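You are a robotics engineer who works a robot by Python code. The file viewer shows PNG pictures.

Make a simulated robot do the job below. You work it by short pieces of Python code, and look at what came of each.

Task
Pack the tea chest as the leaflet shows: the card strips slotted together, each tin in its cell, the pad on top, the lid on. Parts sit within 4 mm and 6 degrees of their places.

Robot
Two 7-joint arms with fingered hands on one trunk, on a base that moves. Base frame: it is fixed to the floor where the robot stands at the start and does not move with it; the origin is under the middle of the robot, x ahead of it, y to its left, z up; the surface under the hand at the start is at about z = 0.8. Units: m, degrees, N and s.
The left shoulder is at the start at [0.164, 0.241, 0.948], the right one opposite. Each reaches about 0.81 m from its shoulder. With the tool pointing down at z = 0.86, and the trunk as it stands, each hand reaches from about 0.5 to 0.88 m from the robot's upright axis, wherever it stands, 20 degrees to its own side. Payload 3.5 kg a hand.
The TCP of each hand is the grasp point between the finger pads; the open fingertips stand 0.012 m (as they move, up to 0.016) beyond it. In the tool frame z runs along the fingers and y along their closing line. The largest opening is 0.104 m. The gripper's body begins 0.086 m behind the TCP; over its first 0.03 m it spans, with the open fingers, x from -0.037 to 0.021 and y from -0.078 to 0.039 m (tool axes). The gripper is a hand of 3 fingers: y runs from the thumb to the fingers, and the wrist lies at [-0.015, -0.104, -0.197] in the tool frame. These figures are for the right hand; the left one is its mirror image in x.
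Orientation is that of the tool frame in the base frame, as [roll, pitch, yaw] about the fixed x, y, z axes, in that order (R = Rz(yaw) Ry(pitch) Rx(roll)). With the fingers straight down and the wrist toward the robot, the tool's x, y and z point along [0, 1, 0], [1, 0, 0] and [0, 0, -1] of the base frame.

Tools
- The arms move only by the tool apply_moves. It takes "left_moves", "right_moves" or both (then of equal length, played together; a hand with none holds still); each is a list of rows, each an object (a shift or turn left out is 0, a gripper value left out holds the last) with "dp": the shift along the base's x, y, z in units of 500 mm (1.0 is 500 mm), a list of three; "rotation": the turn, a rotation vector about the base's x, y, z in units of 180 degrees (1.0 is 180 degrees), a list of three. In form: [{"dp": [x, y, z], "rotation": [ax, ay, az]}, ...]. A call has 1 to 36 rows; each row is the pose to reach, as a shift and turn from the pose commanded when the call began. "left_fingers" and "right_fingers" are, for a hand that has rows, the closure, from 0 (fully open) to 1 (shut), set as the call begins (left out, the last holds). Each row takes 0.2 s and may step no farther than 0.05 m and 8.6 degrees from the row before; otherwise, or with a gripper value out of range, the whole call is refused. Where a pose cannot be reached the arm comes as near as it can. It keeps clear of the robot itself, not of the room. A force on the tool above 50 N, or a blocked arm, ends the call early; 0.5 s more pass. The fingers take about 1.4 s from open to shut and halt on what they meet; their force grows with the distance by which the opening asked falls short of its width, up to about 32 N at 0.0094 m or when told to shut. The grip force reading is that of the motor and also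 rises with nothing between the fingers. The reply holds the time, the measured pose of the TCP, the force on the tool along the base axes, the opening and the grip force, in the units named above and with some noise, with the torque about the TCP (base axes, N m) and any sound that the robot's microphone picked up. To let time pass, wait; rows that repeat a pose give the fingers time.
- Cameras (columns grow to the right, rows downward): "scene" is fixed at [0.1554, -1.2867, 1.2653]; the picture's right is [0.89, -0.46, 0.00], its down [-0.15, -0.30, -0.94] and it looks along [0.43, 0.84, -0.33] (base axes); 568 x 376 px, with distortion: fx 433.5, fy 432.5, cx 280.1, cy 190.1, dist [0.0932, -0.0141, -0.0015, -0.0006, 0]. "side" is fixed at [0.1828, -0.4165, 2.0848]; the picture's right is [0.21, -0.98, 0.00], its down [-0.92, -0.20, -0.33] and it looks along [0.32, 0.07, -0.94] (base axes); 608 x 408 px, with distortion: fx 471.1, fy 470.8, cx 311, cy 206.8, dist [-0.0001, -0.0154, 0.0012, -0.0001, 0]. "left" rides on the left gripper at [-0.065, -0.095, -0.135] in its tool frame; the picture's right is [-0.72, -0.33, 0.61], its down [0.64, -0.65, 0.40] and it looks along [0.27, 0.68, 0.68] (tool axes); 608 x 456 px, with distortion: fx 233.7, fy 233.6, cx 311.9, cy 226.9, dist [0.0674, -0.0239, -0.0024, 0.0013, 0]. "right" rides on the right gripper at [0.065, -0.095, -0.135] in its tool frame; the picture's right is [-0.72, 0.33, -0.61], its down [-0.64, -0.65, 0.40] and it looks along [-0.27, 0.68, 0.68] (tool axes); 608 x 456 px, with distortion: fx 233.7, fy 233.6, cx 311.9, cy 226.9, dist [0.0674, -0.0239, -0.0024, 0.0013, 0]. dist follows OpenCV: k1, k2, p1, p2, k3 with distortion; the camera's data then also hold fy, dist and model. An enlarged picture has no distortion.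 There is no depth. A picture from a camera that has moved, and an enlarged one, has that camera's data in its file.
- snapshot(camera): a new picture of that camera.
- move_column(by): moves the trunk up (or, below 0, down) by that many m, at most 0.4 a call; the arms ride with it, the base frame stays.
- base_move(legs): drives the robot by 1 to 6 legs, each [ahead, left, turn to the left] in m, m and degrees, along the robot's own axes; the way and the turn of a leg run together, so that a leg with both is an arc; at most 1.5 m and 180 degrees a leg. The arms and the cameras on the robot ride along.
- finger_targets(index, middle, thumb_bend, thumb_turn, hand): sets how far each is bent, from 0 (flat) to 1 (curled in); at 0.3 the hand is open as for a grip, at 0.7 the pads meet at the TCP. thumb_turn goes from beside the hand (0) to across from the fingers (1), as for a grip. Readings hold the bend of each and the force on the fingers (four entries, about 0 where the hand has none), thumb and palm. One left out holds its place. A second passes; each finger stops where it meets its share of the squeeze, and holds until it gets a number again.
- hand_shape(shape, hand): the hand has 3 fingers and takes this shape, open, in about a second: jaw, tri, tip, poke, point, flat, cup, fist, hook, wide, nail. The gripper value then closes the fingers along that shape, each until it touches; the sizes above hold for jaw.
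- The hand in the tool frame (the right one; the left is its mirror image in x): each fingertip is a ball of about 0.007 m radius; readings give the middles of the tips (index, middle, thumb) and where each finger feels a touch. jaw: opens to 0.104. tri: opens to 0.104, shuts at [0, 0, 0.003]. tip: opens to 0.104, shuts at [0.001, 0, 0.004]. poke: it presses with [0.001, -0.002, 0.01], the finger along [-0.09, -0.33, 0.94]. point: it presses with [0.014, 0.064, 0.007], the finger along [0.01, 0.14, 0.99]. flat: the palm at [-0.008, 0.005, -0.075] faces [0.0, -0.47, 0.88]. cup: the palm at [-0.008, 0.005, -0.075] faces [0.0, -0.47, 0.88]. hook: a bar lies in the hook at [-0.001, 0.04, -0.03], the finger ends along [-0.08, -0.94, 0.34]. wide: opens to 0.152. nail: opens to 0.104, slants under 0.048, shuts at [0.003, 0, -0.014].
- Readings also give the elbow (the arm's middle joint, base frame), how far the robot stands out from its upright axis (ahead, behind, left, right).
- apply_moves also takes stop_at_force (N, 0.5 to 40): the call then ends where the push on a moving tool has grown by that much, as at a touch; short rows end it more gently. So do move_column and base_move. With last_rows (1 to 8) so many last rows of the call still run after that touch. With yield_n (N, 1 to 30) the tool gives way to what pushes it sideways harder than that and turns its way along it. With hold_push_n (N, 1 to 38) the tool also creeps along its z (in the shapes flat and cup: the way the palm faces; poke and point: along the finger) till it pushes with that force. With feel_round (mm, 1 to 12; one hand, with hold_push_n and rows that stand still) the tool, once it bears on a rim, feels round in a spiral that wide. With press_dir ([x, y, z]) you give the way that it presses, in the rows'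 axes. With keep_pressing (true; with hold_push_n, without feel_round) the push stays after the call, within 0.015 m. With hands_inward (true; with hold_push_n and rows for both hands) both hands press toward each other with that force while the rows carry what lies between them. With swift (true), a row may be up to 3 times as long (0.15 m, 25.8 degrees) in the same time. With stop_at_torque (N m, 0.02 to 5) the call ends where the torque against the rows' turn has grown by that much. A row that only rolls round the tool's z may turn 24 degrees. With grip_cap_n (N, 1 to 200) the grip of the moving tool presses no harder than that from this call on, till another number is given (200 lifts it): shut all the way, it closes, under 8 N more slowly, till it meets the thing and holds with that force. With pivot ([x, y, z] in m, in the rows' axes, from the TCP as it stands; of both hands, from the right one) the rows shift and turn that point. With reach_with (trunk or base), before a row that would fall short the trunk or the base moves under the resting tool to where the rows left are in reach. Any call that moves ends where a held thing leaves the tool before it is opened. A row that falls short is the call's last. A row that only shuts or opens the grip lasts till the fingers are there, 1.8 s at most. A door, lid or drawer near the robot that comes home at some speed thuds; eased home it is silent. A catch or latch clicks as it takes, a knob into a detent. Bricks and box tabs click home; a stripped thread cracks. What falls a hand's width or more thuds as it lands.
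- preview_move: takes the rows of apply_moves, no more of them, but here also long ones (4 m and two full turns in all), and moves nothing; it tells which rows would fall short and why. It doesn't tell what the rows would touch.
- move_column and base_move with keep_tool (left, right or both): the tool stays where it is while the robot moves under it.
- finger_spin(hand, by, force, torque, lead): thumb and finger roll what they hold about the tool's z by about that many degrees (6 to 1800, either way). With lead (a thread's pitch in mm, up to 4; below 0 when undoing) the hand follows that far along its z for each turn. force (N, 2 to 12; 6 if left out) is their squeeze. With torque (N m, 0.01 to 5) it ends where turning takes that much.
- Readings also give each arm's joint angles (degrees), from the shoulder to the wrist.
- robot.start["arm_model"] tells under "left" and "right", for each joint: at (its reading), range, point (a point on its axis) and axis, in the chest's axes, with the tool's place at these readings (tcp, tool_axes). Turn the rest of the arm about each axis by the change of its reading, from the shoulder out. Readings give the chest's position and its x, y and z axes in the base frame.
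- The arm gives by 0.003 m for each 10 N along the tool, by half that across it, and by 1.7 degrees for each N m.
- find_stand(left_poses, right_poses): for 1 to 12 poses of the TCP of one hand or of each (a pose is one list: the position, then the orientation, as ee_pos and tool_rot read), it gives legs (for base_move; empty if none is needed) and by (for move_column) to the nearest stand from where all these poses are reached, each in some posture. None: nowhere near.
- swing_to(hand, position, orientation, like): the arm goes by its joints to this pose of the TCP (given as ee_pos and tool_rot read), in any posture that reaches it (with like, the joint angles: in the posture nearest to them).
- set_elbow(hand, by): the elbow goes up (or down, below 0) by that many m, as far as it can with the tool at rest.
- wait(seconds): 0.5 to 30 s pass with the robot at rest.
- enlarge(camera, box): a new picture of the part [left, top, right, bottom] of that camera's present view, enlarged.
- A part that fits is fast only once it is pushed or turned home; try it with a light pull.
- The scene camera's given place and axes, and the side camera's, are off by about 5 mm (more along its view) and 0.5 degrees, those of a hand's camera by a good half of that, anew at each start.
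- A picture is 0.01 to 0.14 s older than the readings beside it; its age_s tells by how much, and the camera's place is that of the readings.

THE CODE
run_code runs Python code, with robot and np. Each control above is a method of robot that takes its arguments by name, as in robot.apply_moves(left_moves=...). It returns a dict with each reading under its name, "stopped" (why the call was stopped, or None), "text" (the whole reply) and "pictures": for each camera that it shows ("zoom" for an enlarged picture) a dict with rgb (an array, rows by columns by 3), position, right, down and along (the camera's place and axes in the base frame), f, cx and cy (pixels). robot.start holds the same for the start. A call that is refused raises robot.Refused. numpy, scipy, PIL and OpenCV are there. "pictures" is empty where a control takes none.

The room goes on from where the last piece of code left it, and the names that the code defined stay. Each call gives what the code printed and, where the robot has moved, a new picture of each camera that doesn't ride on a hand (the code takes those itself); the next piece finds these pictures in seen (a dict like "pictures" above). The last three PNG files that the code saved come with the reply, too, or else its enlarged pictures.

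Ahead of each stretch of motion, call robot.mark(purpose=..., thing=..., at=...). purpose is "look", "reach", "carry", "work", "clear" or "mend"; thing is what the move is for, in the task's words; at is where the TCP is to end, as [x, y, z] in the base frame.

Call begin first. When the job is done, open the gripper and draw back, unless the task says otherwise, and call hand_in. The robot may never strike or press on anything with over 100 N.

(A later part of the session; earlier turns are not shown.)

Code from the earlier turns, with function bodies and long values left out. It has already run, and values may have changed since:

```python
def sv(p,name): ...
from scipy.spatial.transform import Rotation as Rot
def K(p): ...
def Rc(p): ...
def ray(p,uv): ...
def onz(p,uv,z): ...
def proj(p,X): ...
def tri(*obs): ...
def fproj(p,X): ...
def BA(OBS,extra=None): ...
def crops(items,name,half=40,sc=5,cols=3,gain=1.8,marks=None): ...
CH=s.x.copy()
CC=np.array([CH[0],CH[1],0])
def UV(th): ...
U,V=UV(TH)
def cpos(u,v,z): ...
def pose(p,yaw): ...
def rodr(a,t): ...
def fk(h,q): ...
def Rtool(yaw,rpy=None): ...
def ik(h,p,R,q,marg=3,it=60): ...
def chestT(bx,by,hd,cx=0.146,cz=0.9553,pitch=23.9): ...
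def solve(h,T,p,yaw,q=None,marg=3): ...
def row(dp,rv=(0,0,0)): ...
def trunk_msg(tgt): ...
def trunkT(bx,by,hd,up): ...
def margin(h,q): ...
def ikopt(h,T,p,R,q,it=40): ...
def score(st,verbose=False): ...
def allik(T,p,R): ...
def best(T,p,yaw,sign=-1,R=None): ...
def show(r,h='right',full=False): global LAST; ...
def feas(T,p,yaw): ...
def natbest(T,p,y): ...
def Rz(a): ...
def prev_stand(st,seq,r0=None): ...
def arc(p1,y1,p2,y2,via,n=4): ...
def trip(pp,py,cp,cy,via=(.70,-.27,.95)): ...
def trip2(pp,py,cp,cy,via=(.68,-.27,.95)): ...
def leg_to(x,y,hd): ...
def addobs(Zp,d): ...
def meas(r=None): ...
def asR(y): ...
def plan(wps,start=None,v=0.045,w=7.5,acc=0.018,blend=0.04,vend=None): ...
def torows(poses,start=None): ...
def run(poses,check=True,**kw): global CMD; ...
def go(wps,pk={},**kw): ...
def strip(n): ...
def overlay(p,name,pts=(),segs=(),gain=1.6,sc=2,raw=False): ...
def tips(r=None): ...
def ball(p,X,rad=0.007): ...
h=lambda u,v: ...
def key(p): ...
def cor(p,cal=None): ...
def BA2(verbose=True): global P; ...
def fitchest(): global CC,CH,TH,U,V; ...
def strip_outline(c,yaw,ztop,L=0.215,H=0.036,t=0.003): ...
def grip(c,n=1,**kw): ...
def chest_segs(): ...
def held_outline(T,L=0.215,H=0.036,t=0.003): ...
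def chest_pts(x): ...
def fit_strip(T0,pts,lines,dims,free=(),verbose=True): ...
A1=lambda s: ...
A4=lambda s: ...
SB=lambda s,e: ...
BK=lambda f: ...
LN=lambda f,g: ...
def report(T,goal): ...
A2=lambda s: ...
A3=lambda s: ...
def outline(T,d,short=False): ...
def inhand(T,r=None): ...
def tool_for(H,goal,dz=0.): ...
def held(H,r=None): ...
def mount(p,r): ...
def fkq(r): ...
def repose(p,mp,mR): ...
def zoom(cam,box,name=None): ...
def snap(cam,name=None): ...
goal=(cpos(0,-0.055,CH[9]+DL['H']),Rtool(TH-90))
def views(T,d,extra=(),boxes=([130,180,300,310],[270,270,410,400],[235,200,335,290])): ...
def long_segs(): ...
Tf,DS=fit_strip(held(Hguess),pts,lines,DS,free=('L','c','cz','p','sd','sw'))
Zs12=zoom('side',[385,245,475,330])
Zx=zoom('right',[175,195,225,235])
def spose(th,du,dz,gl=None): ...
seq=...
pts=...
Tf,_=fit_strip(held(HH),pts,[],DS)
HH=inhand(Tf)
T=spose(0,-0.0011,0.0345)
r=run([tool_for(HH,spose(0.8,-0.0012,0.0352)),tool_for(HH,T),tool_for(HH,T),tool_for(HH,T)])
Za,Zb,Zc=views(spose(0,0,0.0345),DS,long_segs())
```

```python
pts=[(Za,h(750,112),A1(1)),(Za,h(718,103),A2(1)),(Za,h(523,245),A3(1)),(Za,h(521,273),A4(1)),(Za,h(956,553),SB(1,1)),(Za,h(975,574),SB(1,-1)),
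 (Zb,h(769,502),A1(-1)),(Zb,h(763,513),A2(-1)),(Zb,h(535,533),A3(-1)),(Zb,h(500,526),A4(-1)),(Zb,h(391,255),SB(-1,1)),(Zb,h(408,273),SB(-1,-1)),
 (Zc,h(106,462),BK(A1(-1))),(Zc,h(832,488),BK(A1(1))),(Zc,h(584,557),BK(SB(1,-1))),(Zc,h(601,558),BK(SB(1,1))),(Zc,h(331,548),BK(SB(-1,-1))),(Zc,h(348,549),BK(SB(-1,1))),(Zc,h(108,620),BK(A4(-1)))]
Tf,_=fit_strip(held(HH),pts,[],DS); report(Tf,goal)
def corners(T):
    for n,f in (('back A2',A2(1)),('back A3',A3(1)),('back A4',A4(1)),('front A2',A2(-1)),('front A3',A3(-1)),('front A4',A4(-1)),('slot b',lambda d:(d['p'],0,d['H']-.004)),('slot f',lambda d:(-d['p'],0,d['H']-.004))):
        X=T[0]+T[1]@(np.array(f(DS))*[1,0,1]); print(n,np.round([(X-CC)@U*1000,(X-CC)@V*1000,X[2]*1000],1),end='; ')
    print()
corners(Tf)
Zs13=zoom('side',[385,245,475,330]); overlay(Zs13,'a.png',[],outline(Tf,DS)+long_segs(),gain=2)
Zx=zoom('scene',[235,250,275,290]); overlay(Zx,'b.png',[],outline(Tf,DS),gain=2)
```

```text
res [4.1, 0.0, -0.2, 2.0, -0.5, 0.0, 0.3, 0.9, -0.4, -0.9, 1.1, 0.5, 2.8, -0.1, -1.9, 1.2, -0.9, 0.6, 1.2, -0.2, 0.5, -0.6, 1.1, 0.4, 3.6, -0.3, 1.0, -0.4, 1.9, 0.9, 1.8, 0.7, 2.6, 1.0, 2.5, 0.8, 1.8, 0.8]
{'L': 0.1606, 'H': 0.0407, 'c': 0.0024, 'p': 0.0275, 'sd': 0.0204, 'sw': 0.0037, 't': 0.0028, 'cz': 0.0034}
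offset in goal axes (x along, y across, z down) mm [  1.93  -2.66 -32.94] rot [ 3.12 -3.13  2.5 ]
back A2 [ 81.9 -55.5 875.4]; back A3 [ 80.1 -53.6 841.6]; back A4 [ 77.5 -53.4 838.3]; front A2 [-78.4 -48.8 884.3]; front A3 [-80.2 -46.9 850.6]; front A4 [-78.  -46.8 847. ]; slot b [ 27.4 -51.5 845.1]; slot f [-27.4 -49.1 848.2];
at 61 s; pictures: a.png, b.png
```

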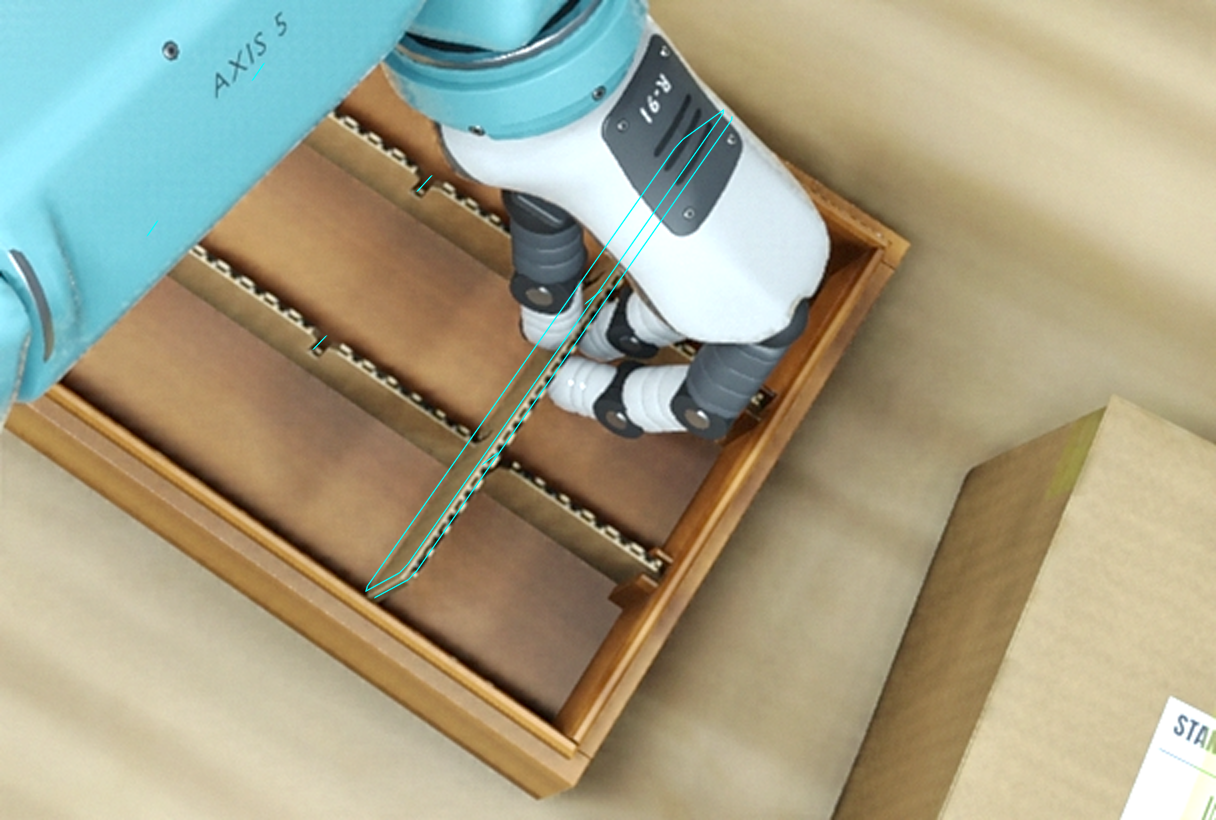

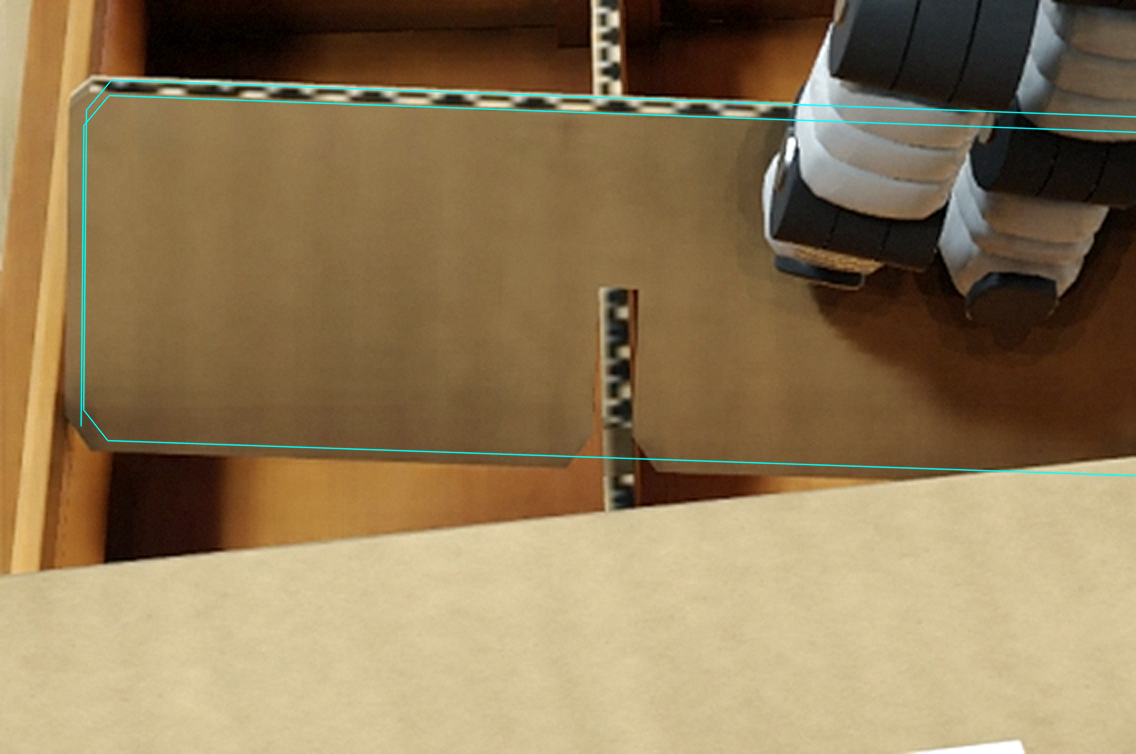

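```python
Tf=(Tf[0]-0.0012*U,Tf[1])
HH=inhand(Tf); CMD=meas()
seq=[spose(-3.1,0.0018,0.0335),spose(-2.6,0.0018,0.0325),spose(-1.7,0.0013,0.031),spose(-0.8,0.0007,0.0295),spose(0,0.0002,0.028),spose(0,0.0002,0.0265)]
r=run([tool_for(HH,T) for T in seq],stop_at_force=5)
print(r['right_torque'],LAST['right_fingertips'],LAST['right_finger forces'])
report(held(HH),goal)
Za,Zb,Zc=views(seq[-1],DS,long_segs())
```

```text
t 62.7 stop: None | pos [0.4633, -0.6601, 0.8735] rot [174.0, 11.1, -21.3] F [3.4, 0.4, 0.2] w 0.0 gf 15.1 q [112, 104, -124, 57, 54, -79, 90]
   err mm [-1.2 -1.3  1.1] deg [-0.3   0.38 -0.12] rows 6 | ["right joints allow a turn about the tool's z of: [20.0, -100.0]"]
[-0.03, 0.05, 0.02] [[0.0069, 0.0046, 0.0046], [-0.0105, 0.0046, 0.0041], [0.001, -0.0072, 0.0027]] [9.2, 6.3, 0.1, 0.1, 15.3, 0.0]
offset in goal axes (x along, y across, z down) mm [ -0.33   1.66 -27.57] rot [-0.42 -0.23  0.12]
at 63 s; pictures: scene, side, a.png, b.png, c.png
```

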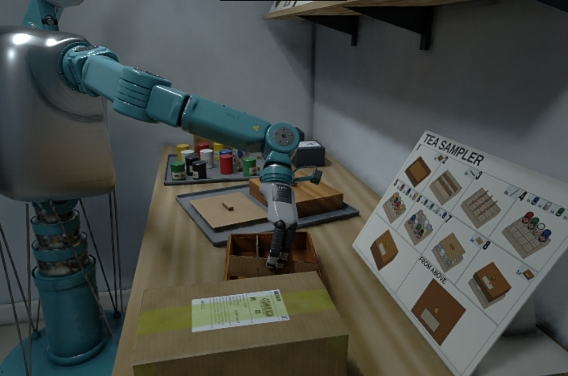

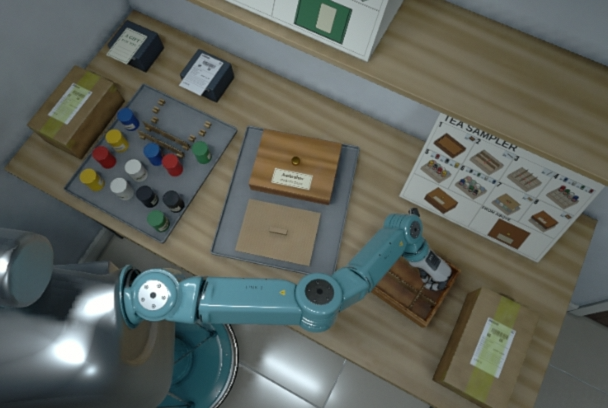

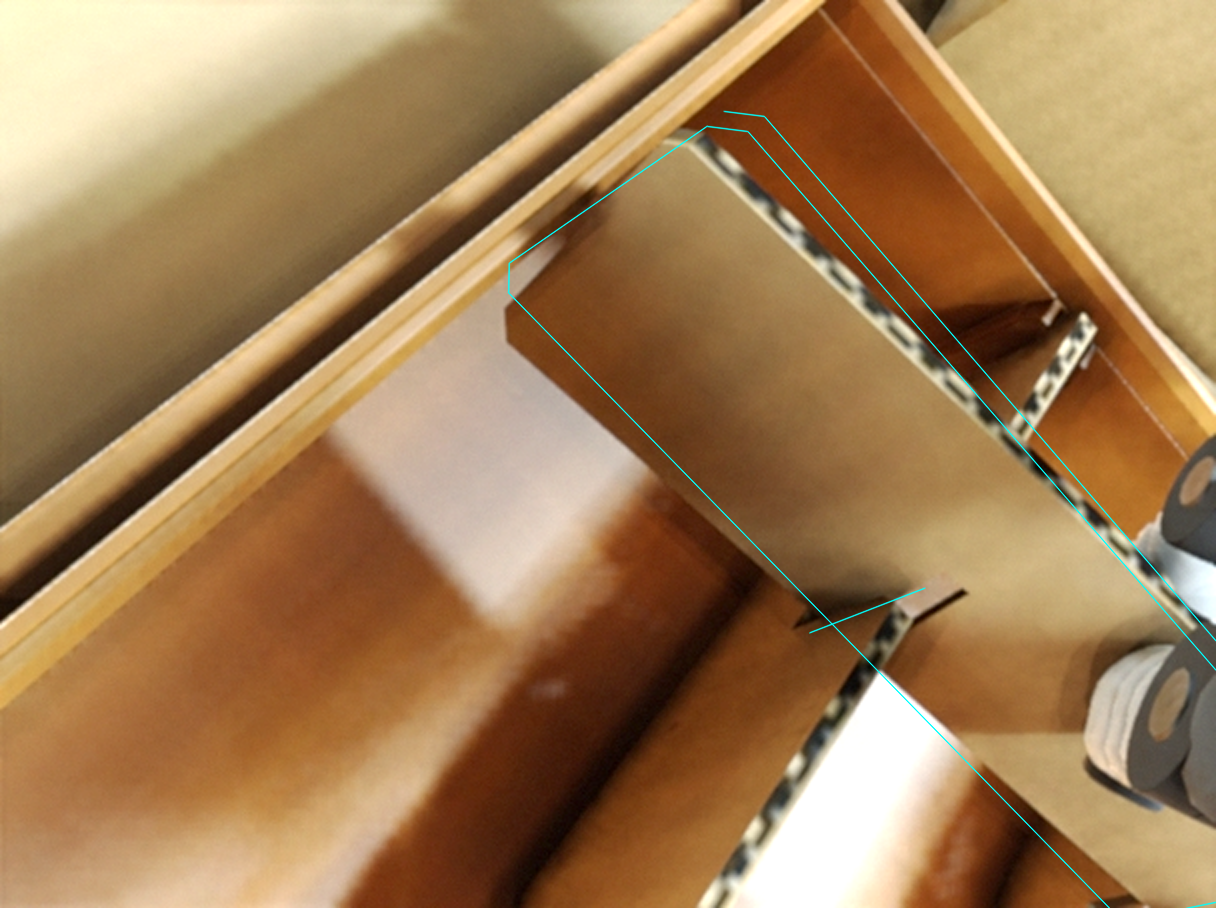

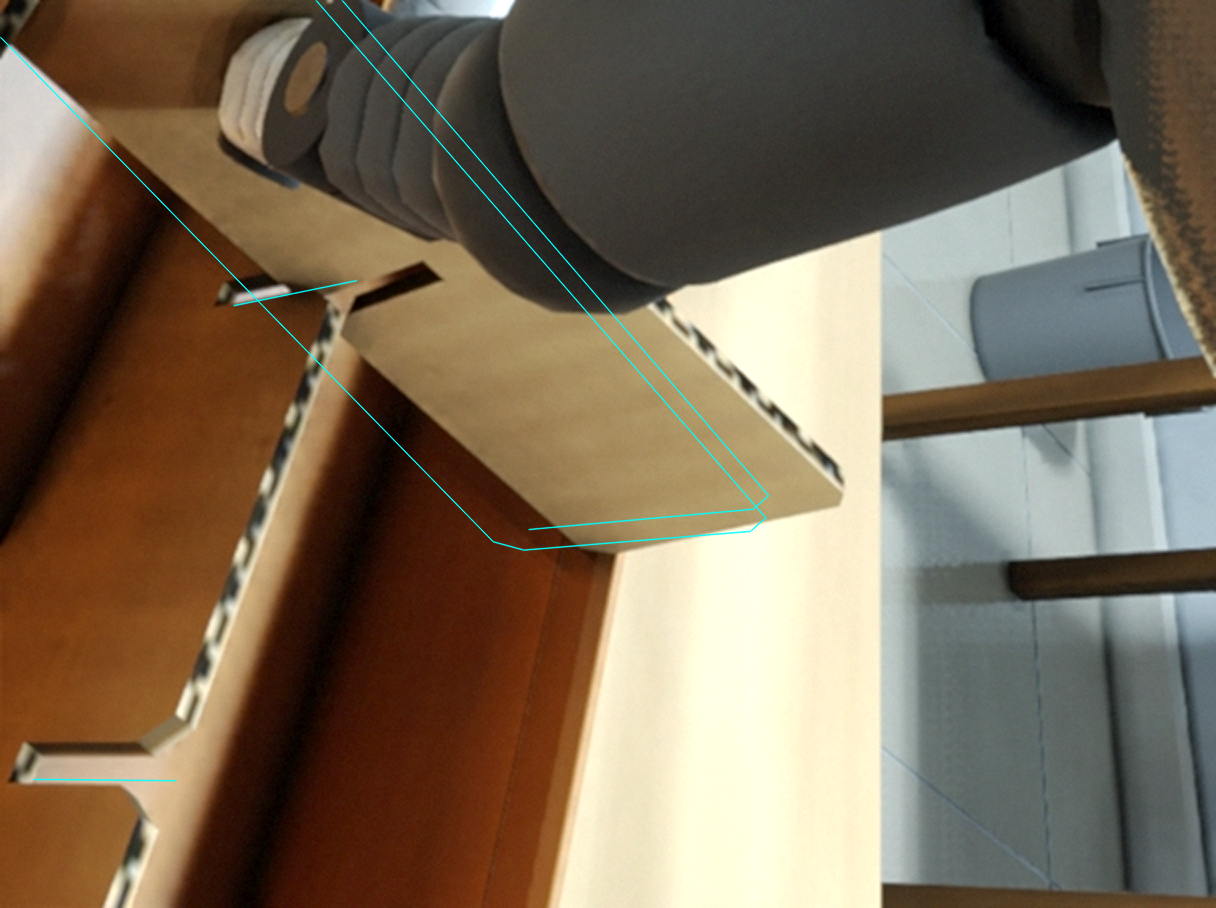

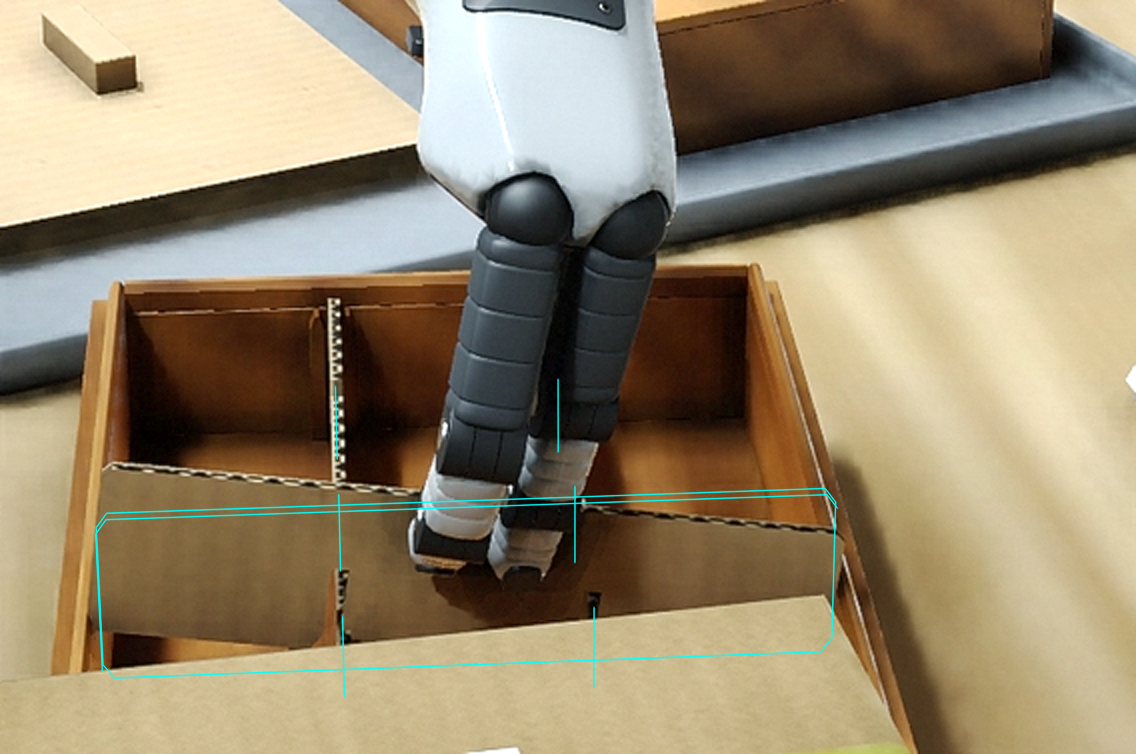

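```python
pts=[(Za,h(686,148),A1(1)),(Za,h(655,143),A2(1)),(Za,h(506,310),A3(1)),(Za,h(506,340),A4(1)),(Za,h(951,573),SB(1,1)),(Za,h(969,594),SB(1,-1)),
 (Zb,h(844,493),A1(-1)),(Zb,h(840,505),A2(-1)),(Zb,h(612,554),A3(-1)),(Zb,h(582,548),A4(-1)),(Zb,h(424,262),SB(-1,1)),(Zb,h(442,280),SB(-1,-1)),
 (Zc,h(112,470),BK(A1(-1))),(Zc,h(832,532),BK(A1(1))),(Zc,h(586,592),BK(SB(1,-1))),(Zc,h(602,593),BK(SB(1,1))),(Zc,h(333,568),BK(SB(-1,-1))),(Zc,h(350,570),BK(SB(-1,1)))]
Tf,_=fit_strip(held(HH),pts,[],DS); report(Tf,goal); corners(Tf)
HH=inhand(Tf); CMD=meas()
th0=np.degrees(Rot.from_matrix(goal[1].T@Tf[1]).as_rotvec())[1]
seq=[spose(-5.5,0.0036,0.0305),spose(-4.0,0.0031,0.0330),spose(-3.0,0.0025,0.0350)]
for T in seq: corners(T)
```

```text
res [3.7, -1.0, 0.4, 1.5, -2.8, -0.3, -0.9, -0.2, -3.4, -0.6, -0.2, 0.1, 2.3, 0.0, -2.0, 2.3, 1.1, -0.3, 0.1, -0.5, -0.3, -0.3, 1.4, 0.4, 2.0, -0.9, 0.6, -0.4, -1.5, 0.2, -1.2, 0.4, -0.4, 1.5, -0.5, 1.2]
{'L': 0.1606, 'H': 0.0407, 'c': 0.0024, 'p': 0.0275, 'sd': 0.0204, 'sw': 0.0037, 't': 0.0028, 'cz': 0.0034}
offset in goal axes (x along, y across, z down) mm [  2.3    0.98 -28.58] rot [ 0.61 -7.55  0.56]
back A2 [ 81.5 -56.7 865. ]; back A3 [ 77.  -56.3 831.4]; back A4 [ 74.2 -56.2 828.3]; front A2 [-77.8 -55.2 886.1]; front A3 [-82.2 -54.8 852.5]; front A4 [-80.3 -54.8 848.8]; slot b [ 24.7 -55.8 838.9]; slot f [-29.8 -55.3 846.1]; 
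back A2 [ 83.2 -55.  869.7]; back A3 [ 80. -55. 836.]; back A4 [ 77.3 -55.  832.8]; front A2 [-76.7 -55.  885.1]; front A3 [-79.9 -55.  851.4]; front A4 [-77.9 -55.  847.8]; slot b [ 27.4 -55.  841.6]; slot f [-27.3 -55.  846.9]; 
back A2 [ 83.  -55.  874.3]; back A3 [ 80.6 -55.  840.5]; back A4 [ 78.  -55.  837.3]; front A2 [-77.3 -55.  885.5]; front A3 [-79.6 -55.  851.7]; front A4 [-77.5 -55.  848.1]; slot b [ 28.  -55.  844.8]; slot f [-26.9 -55.  848.6]; 
back A2 [ 82.5 -55.  877.7]; back A3 [ 80.7 -55.  843.9]; back A4 [ 78.2 -55.  840.6]; front A2 [-77.9 -55.  886.1]; front A3 [-79.7 -55.  852.3]; front A4 [-77.5 -55.  848.7]; slot b [ 28.  -55.  847.2]; slot f [-26.9 -55.  850.1];
at 63 s; pictures: none, as the robot has not moved
```

```python
seq=[spose(-6.0,0.0038,0.0308),spose(-4.2,0.0031,0.0335),spose(-3.0,0.0024,0.0355),spose(-3.0,0.0024,0.0355),spose(-3.0,0.0024,0.0355)]
r=run([tool_for(HH,T) for T in seq],right_fingers=1.0,grip_cap_n=28)
print(r['right_torque'],LAST['right_fingertips'],LAST['right_finger forces'])
report(held(HH),goal)
Za,Zb,Zc=views(seq[-1],DS,long_segs()+chest_segs()[:1])
```

```text
t 63.8 stop: None | pos [0.4628, -0.6605, 0.8802] rot [173.4, 6.6, -20.9] F [-0.1, -0.3, -0.2] w 0.0 gf 28.0 q [111, 109, -118, 64, 49, -79, 94]
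   err mm [-1.4 -1.1 -0.4] deg [ 0.19 -0.04 -0.07] rows 5 | ["right joints allow a turn about the tool's z of: [30.0, -110.0]"]
[-0.04, 0.02, 0.03] [[0.0053, 0.0044, 0.0044], [-0.0138, 0.0024, 0.0041], [0.0003, -0.0061, 0.0031]] [17.6, 9.2, 0.0, 0.0, 26.8, 0.1]
offset in goal axes (x along, y across, z down) mm [  1.57   1.53 -35.07] rot [ 0.19 -3.03  0.07]
at 64 s; pictures: scene, side, a.png, b.png, c.png
```

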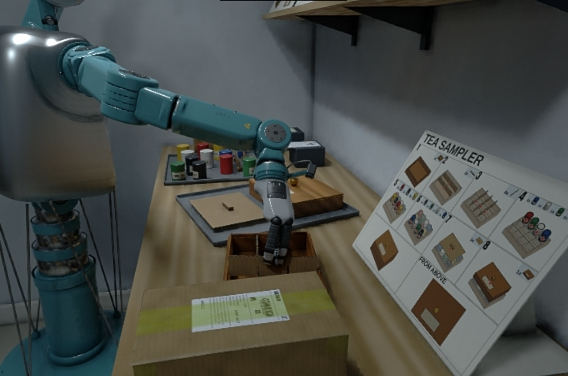

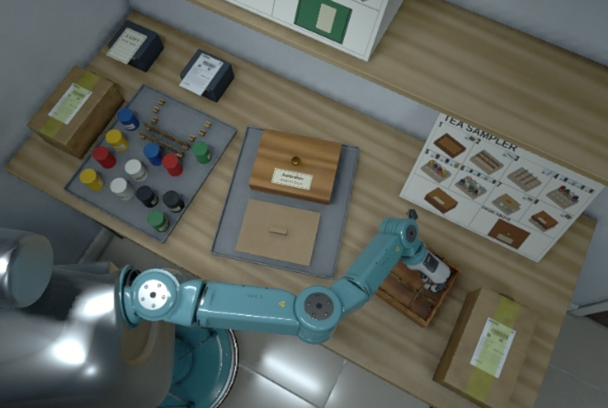

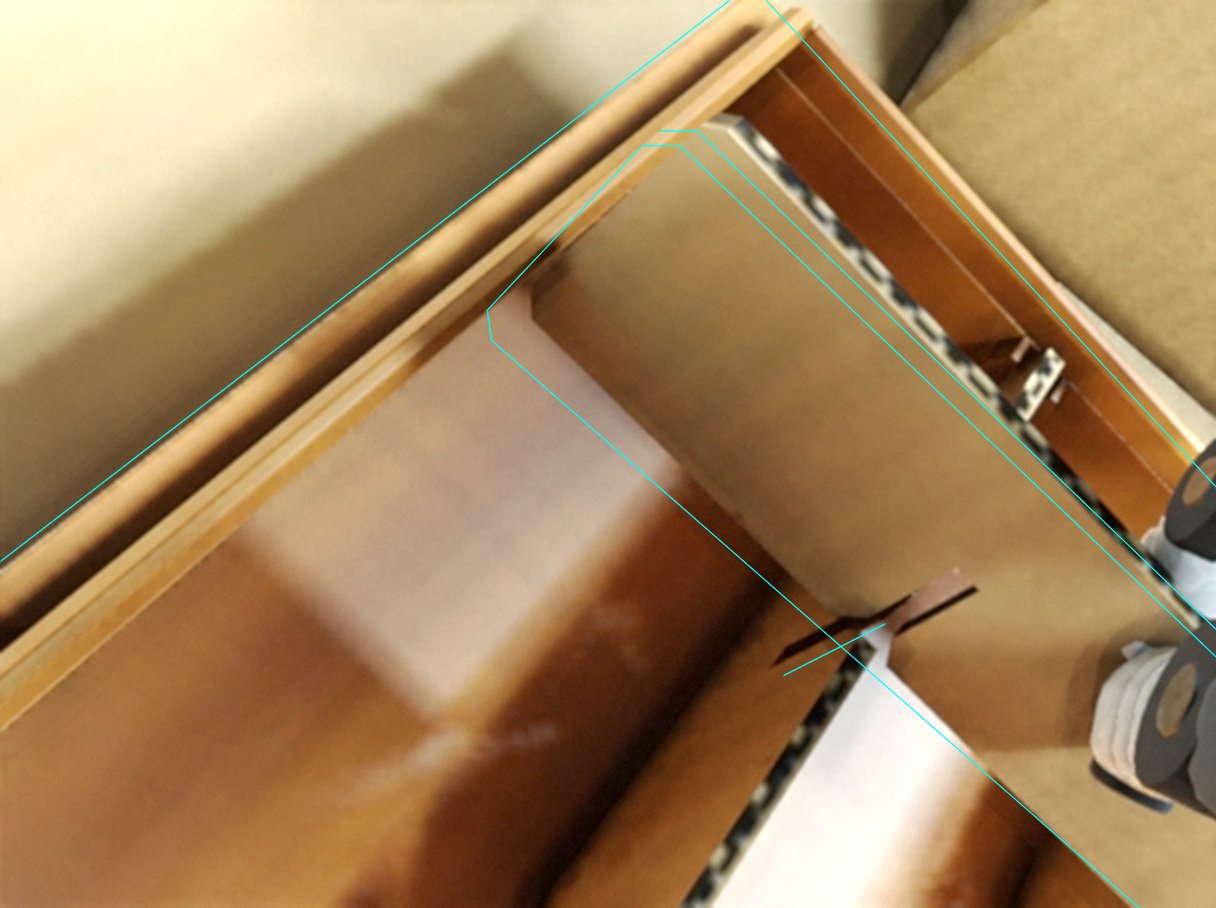

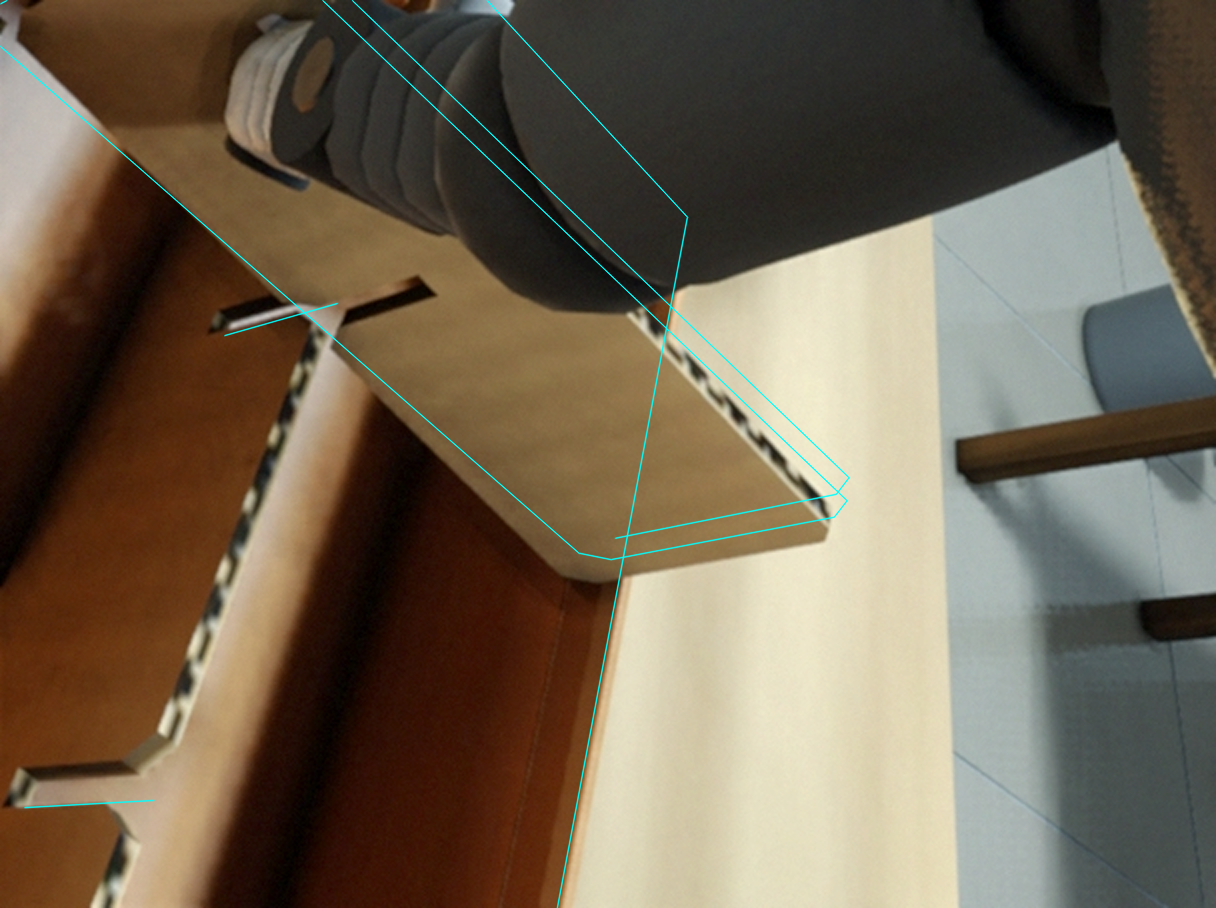

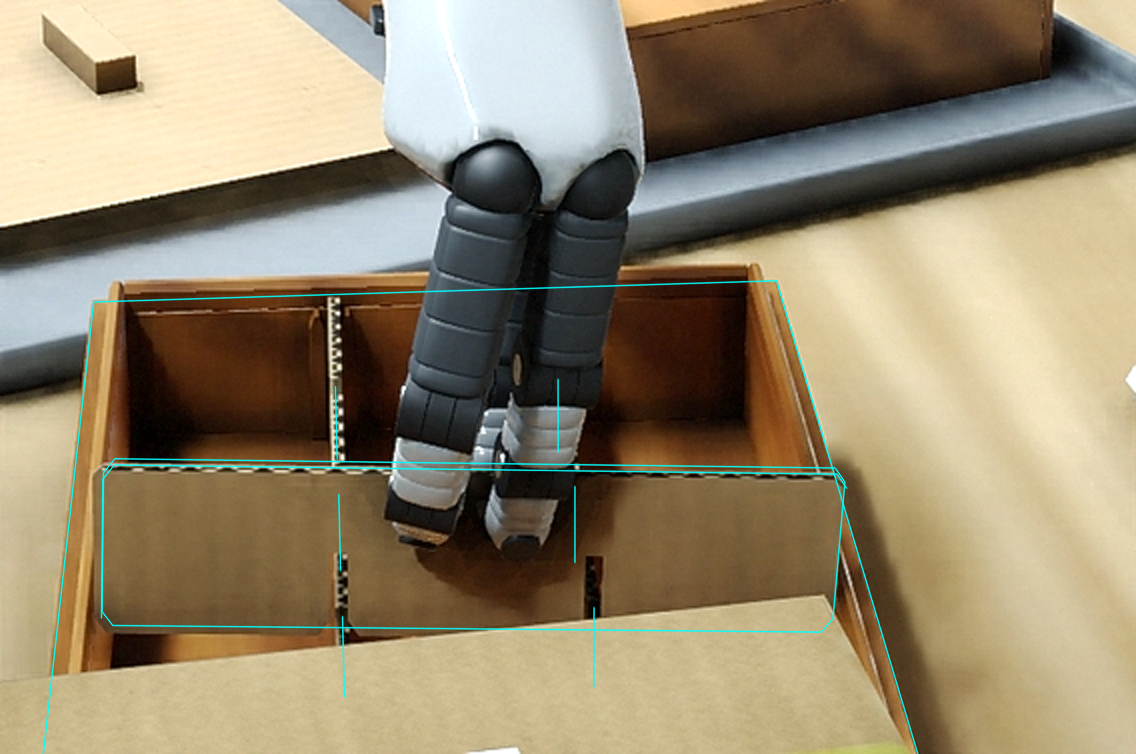

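```python
Zx=zoom('scene',[235,255,275,290]); Zy=zoom('scene',[295,250,335,285])
pts=[(Za,h(724,129),A1(1)),(Za,h(531,288),A3(1)),(Za,h(532,318),A4(1)),(Za,h(958,567),SB(1,1)),(Za,h(978,589),SB(1,-1)),
 (Zb,h(829,527),A1(-1)),(Zb,h(825,539),A2(-1)),(Zb,h(597,583),A3(-1)),(Zb,h(563,576),A4(-1)),(Zb,h(420,276),SB(-1,1)),(Zb,h(438,295),SB(-1,-1)),
 (Zc,h(104,472),BK(A1(-1))),(Zc,h(833,479),BK(A1(1))),(Zc,h(585,556),BK(SB(1,-1))),(Zc,h(602,556),BK(SB(1,1))),(Zc,h(332,554),BK(SB(-1,-1))),(Zc,h(349,554),BK(SB(-1,1))),(Zc,h(104,632),BK(A4(-1)))]
Tf,_=fit_strip(held(HH),pts,[],DS); report(Tf,goal); corners(Tf)
Th,_=fit_strip(held(HH),pts[:11],[],DS); report(Th,goal); corners(Th)
lipl=[[cpos(s*CH[6],-.11,z),cpos(s*CH[6],0.0,z)] for s in (1,-1) for z in (CH[7],)]
overlay(Zx,'a.png',[],outline(Tf,DS)+lipl,gain=2); overlay(Zy,'b.png',[],outline(Tf,DS)+lipl,gain=2)
Zs14=zoom('side',[400,265,470,330]); overlay(Zs14,'c.png',[],outline(Tf,DS)+long_segs()+chest_segs()[:1],gain=2)
```

```text
res [3.4, -0.2, -1.7, -0.5, -1.3, -0.2, -1.1, -0.0, 0.5, 0.7, 4.3, 0.1, -0.5, 2.5, 0.2, -0.0, 1.2, -0.3, -0.2, -0.6, 1.1, 0.3, 0.6, -1.0, -1.1, -0.4, 0.3, 1.3, 0.2, 1.4, -0.0, 1.0, -0.1, 1.1, 2.0, 1.9]
{'L': 0.1606, 'H': 0.0407, 'c': 0.0024, 'p': 0.0275, 'sd': 0.0204, 'sw': 0.0037, 't': 0.0028, 'cz': 0.0034}
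offset in goal axes (x along, y across, z down) mm [  0.48   1.41 -35.15] rot [ 0.54 -1.62  2.38]
back A2 [ 80.6 -59.7 879.8]; back A3 [ 79.6 -59.4 845.9]; back A4 [ 77.2 -59.2 842.5]; front A2 [-79.8 -53.  884.4]; front A3 [-80.8 -52.7 850.5]; front A4 [-78.5 -52.8 847. ]; slot b [ 26.9 -57.2 848. ]; slot f [-28.  -54.9 849.5]; 
res [3.3, 0.4, -0.6, -0.1, -0.1, 0.1, -1.5, -0.4, 0.1, 0.4, 3.3, -0.2, -1.4, 2.3, -0.1, -0.0, 0.9, -0.3, -0.9, -1.1, 0.3, -0.2]
{'L': 0.1606, 'H': 0.0407, 'c': 0.0024, 'p': 0.0275, 'sd': 0.0204, 'sw': 0.0037, 't': 0.0028, 'cz': 0.0034}
offset in goal axes (x along, y across, z down) mm [  0.42   1.85 -34.57] rot [ 0.5  -1.83  2.62]
back A2 [ 80.5 -60.5 878.9]; back A3 [ 79.4 -60.1 845. ]; back A4 [ 76.9 -60.  841.7]; front A2 [-79.9 -53.2 884.1]; front A3 [-81.  -52.8 850.2]; front A4 [-78.7 -52.9 846.7]; slot b [ 26.7 -57.7 847.3]; slot f [-28.2 -55.2 849.1];
at 64 s; pictures: a.png, b.png, c.png
```

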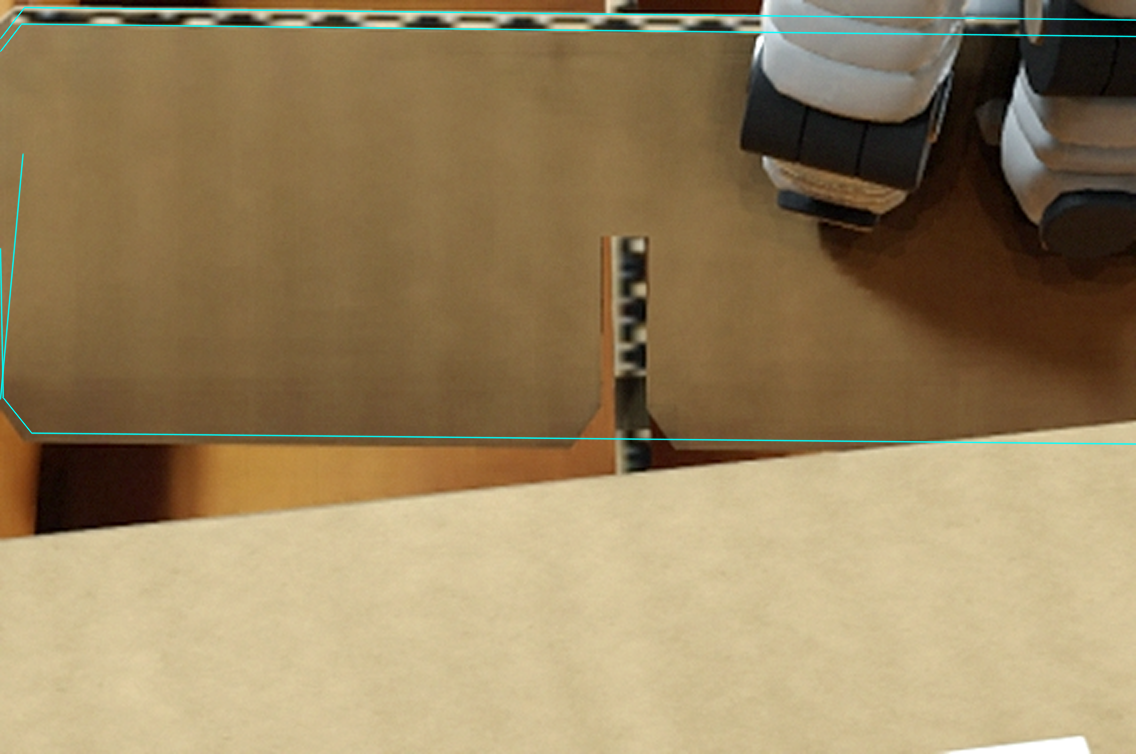

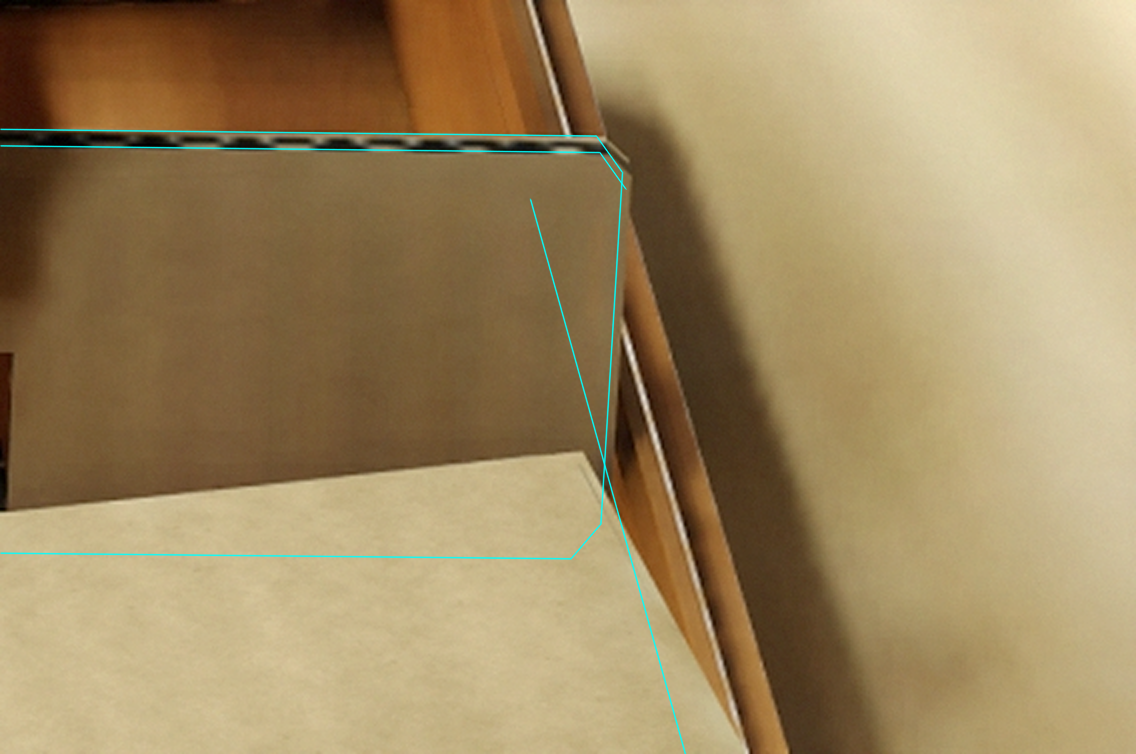

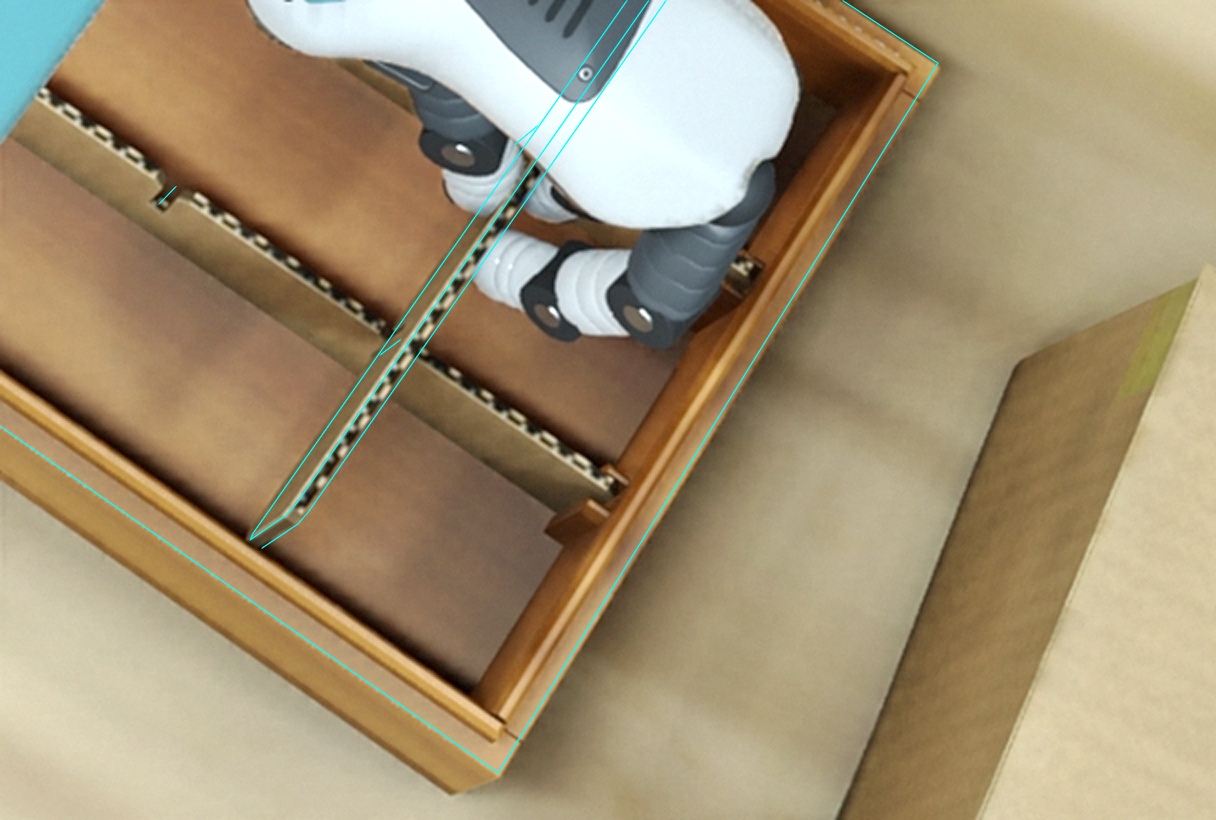

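```python
DS['L']=0.1613
HH=inhand(Tf); CMD=meas()
seq=[spose(-0.9,0.0009,0.0343),spose(-0.2,0.0005,0.0325),spose(0,0.0004,0.030),spose(0,0.0004,0.0275),spose(0,0.0004,0.025)]
robot.mark(purpose='carry',thing='short card strip',at=tool_for(HH,goal)[0].tolist())
r=run([tool_for(HH,T) for T in seq],stop_at_force=5)
print(r['right_torque'],LAST['right_fingertips'],LAST['right_finger forces'])
report(held(HH),goal)
Za,Zb,Zc=views(seq[-1],DS,long_segs())
```

```text
t 65.2 stop: None | pos [0.4644, -0.659, 0.8709] rot [173.1, 4.8, -18.5] F [-0.7, 0.0, -0.9] w 0.0 gf 27.7 q [110, 111, -120, 67, 48, -76, 96]
   err mm [0.9 0.1 0.7] deg [ 0.26 -0.32  0.05] rows 5 | ["right joints allow a turn about the tool's z of: [30.0, -110.0]"]
[0.02, 0.02, 0.0] [[0.0075, 0.0036, 0.0039], [-0.0138, 0.0024, 0.0041], [0.0003, -0.0061, 0.0031]] [17.7, 10.1, 0.1, 0.0, 27.7, 0.1]
offset in goal axes (x along, y across, z down) mm [  1.13  -0.45 -25.71] rot [ 0.37  0.19 -0.05]
at 65 s; pictures: scene, side, a.png, b.png, c.png
```

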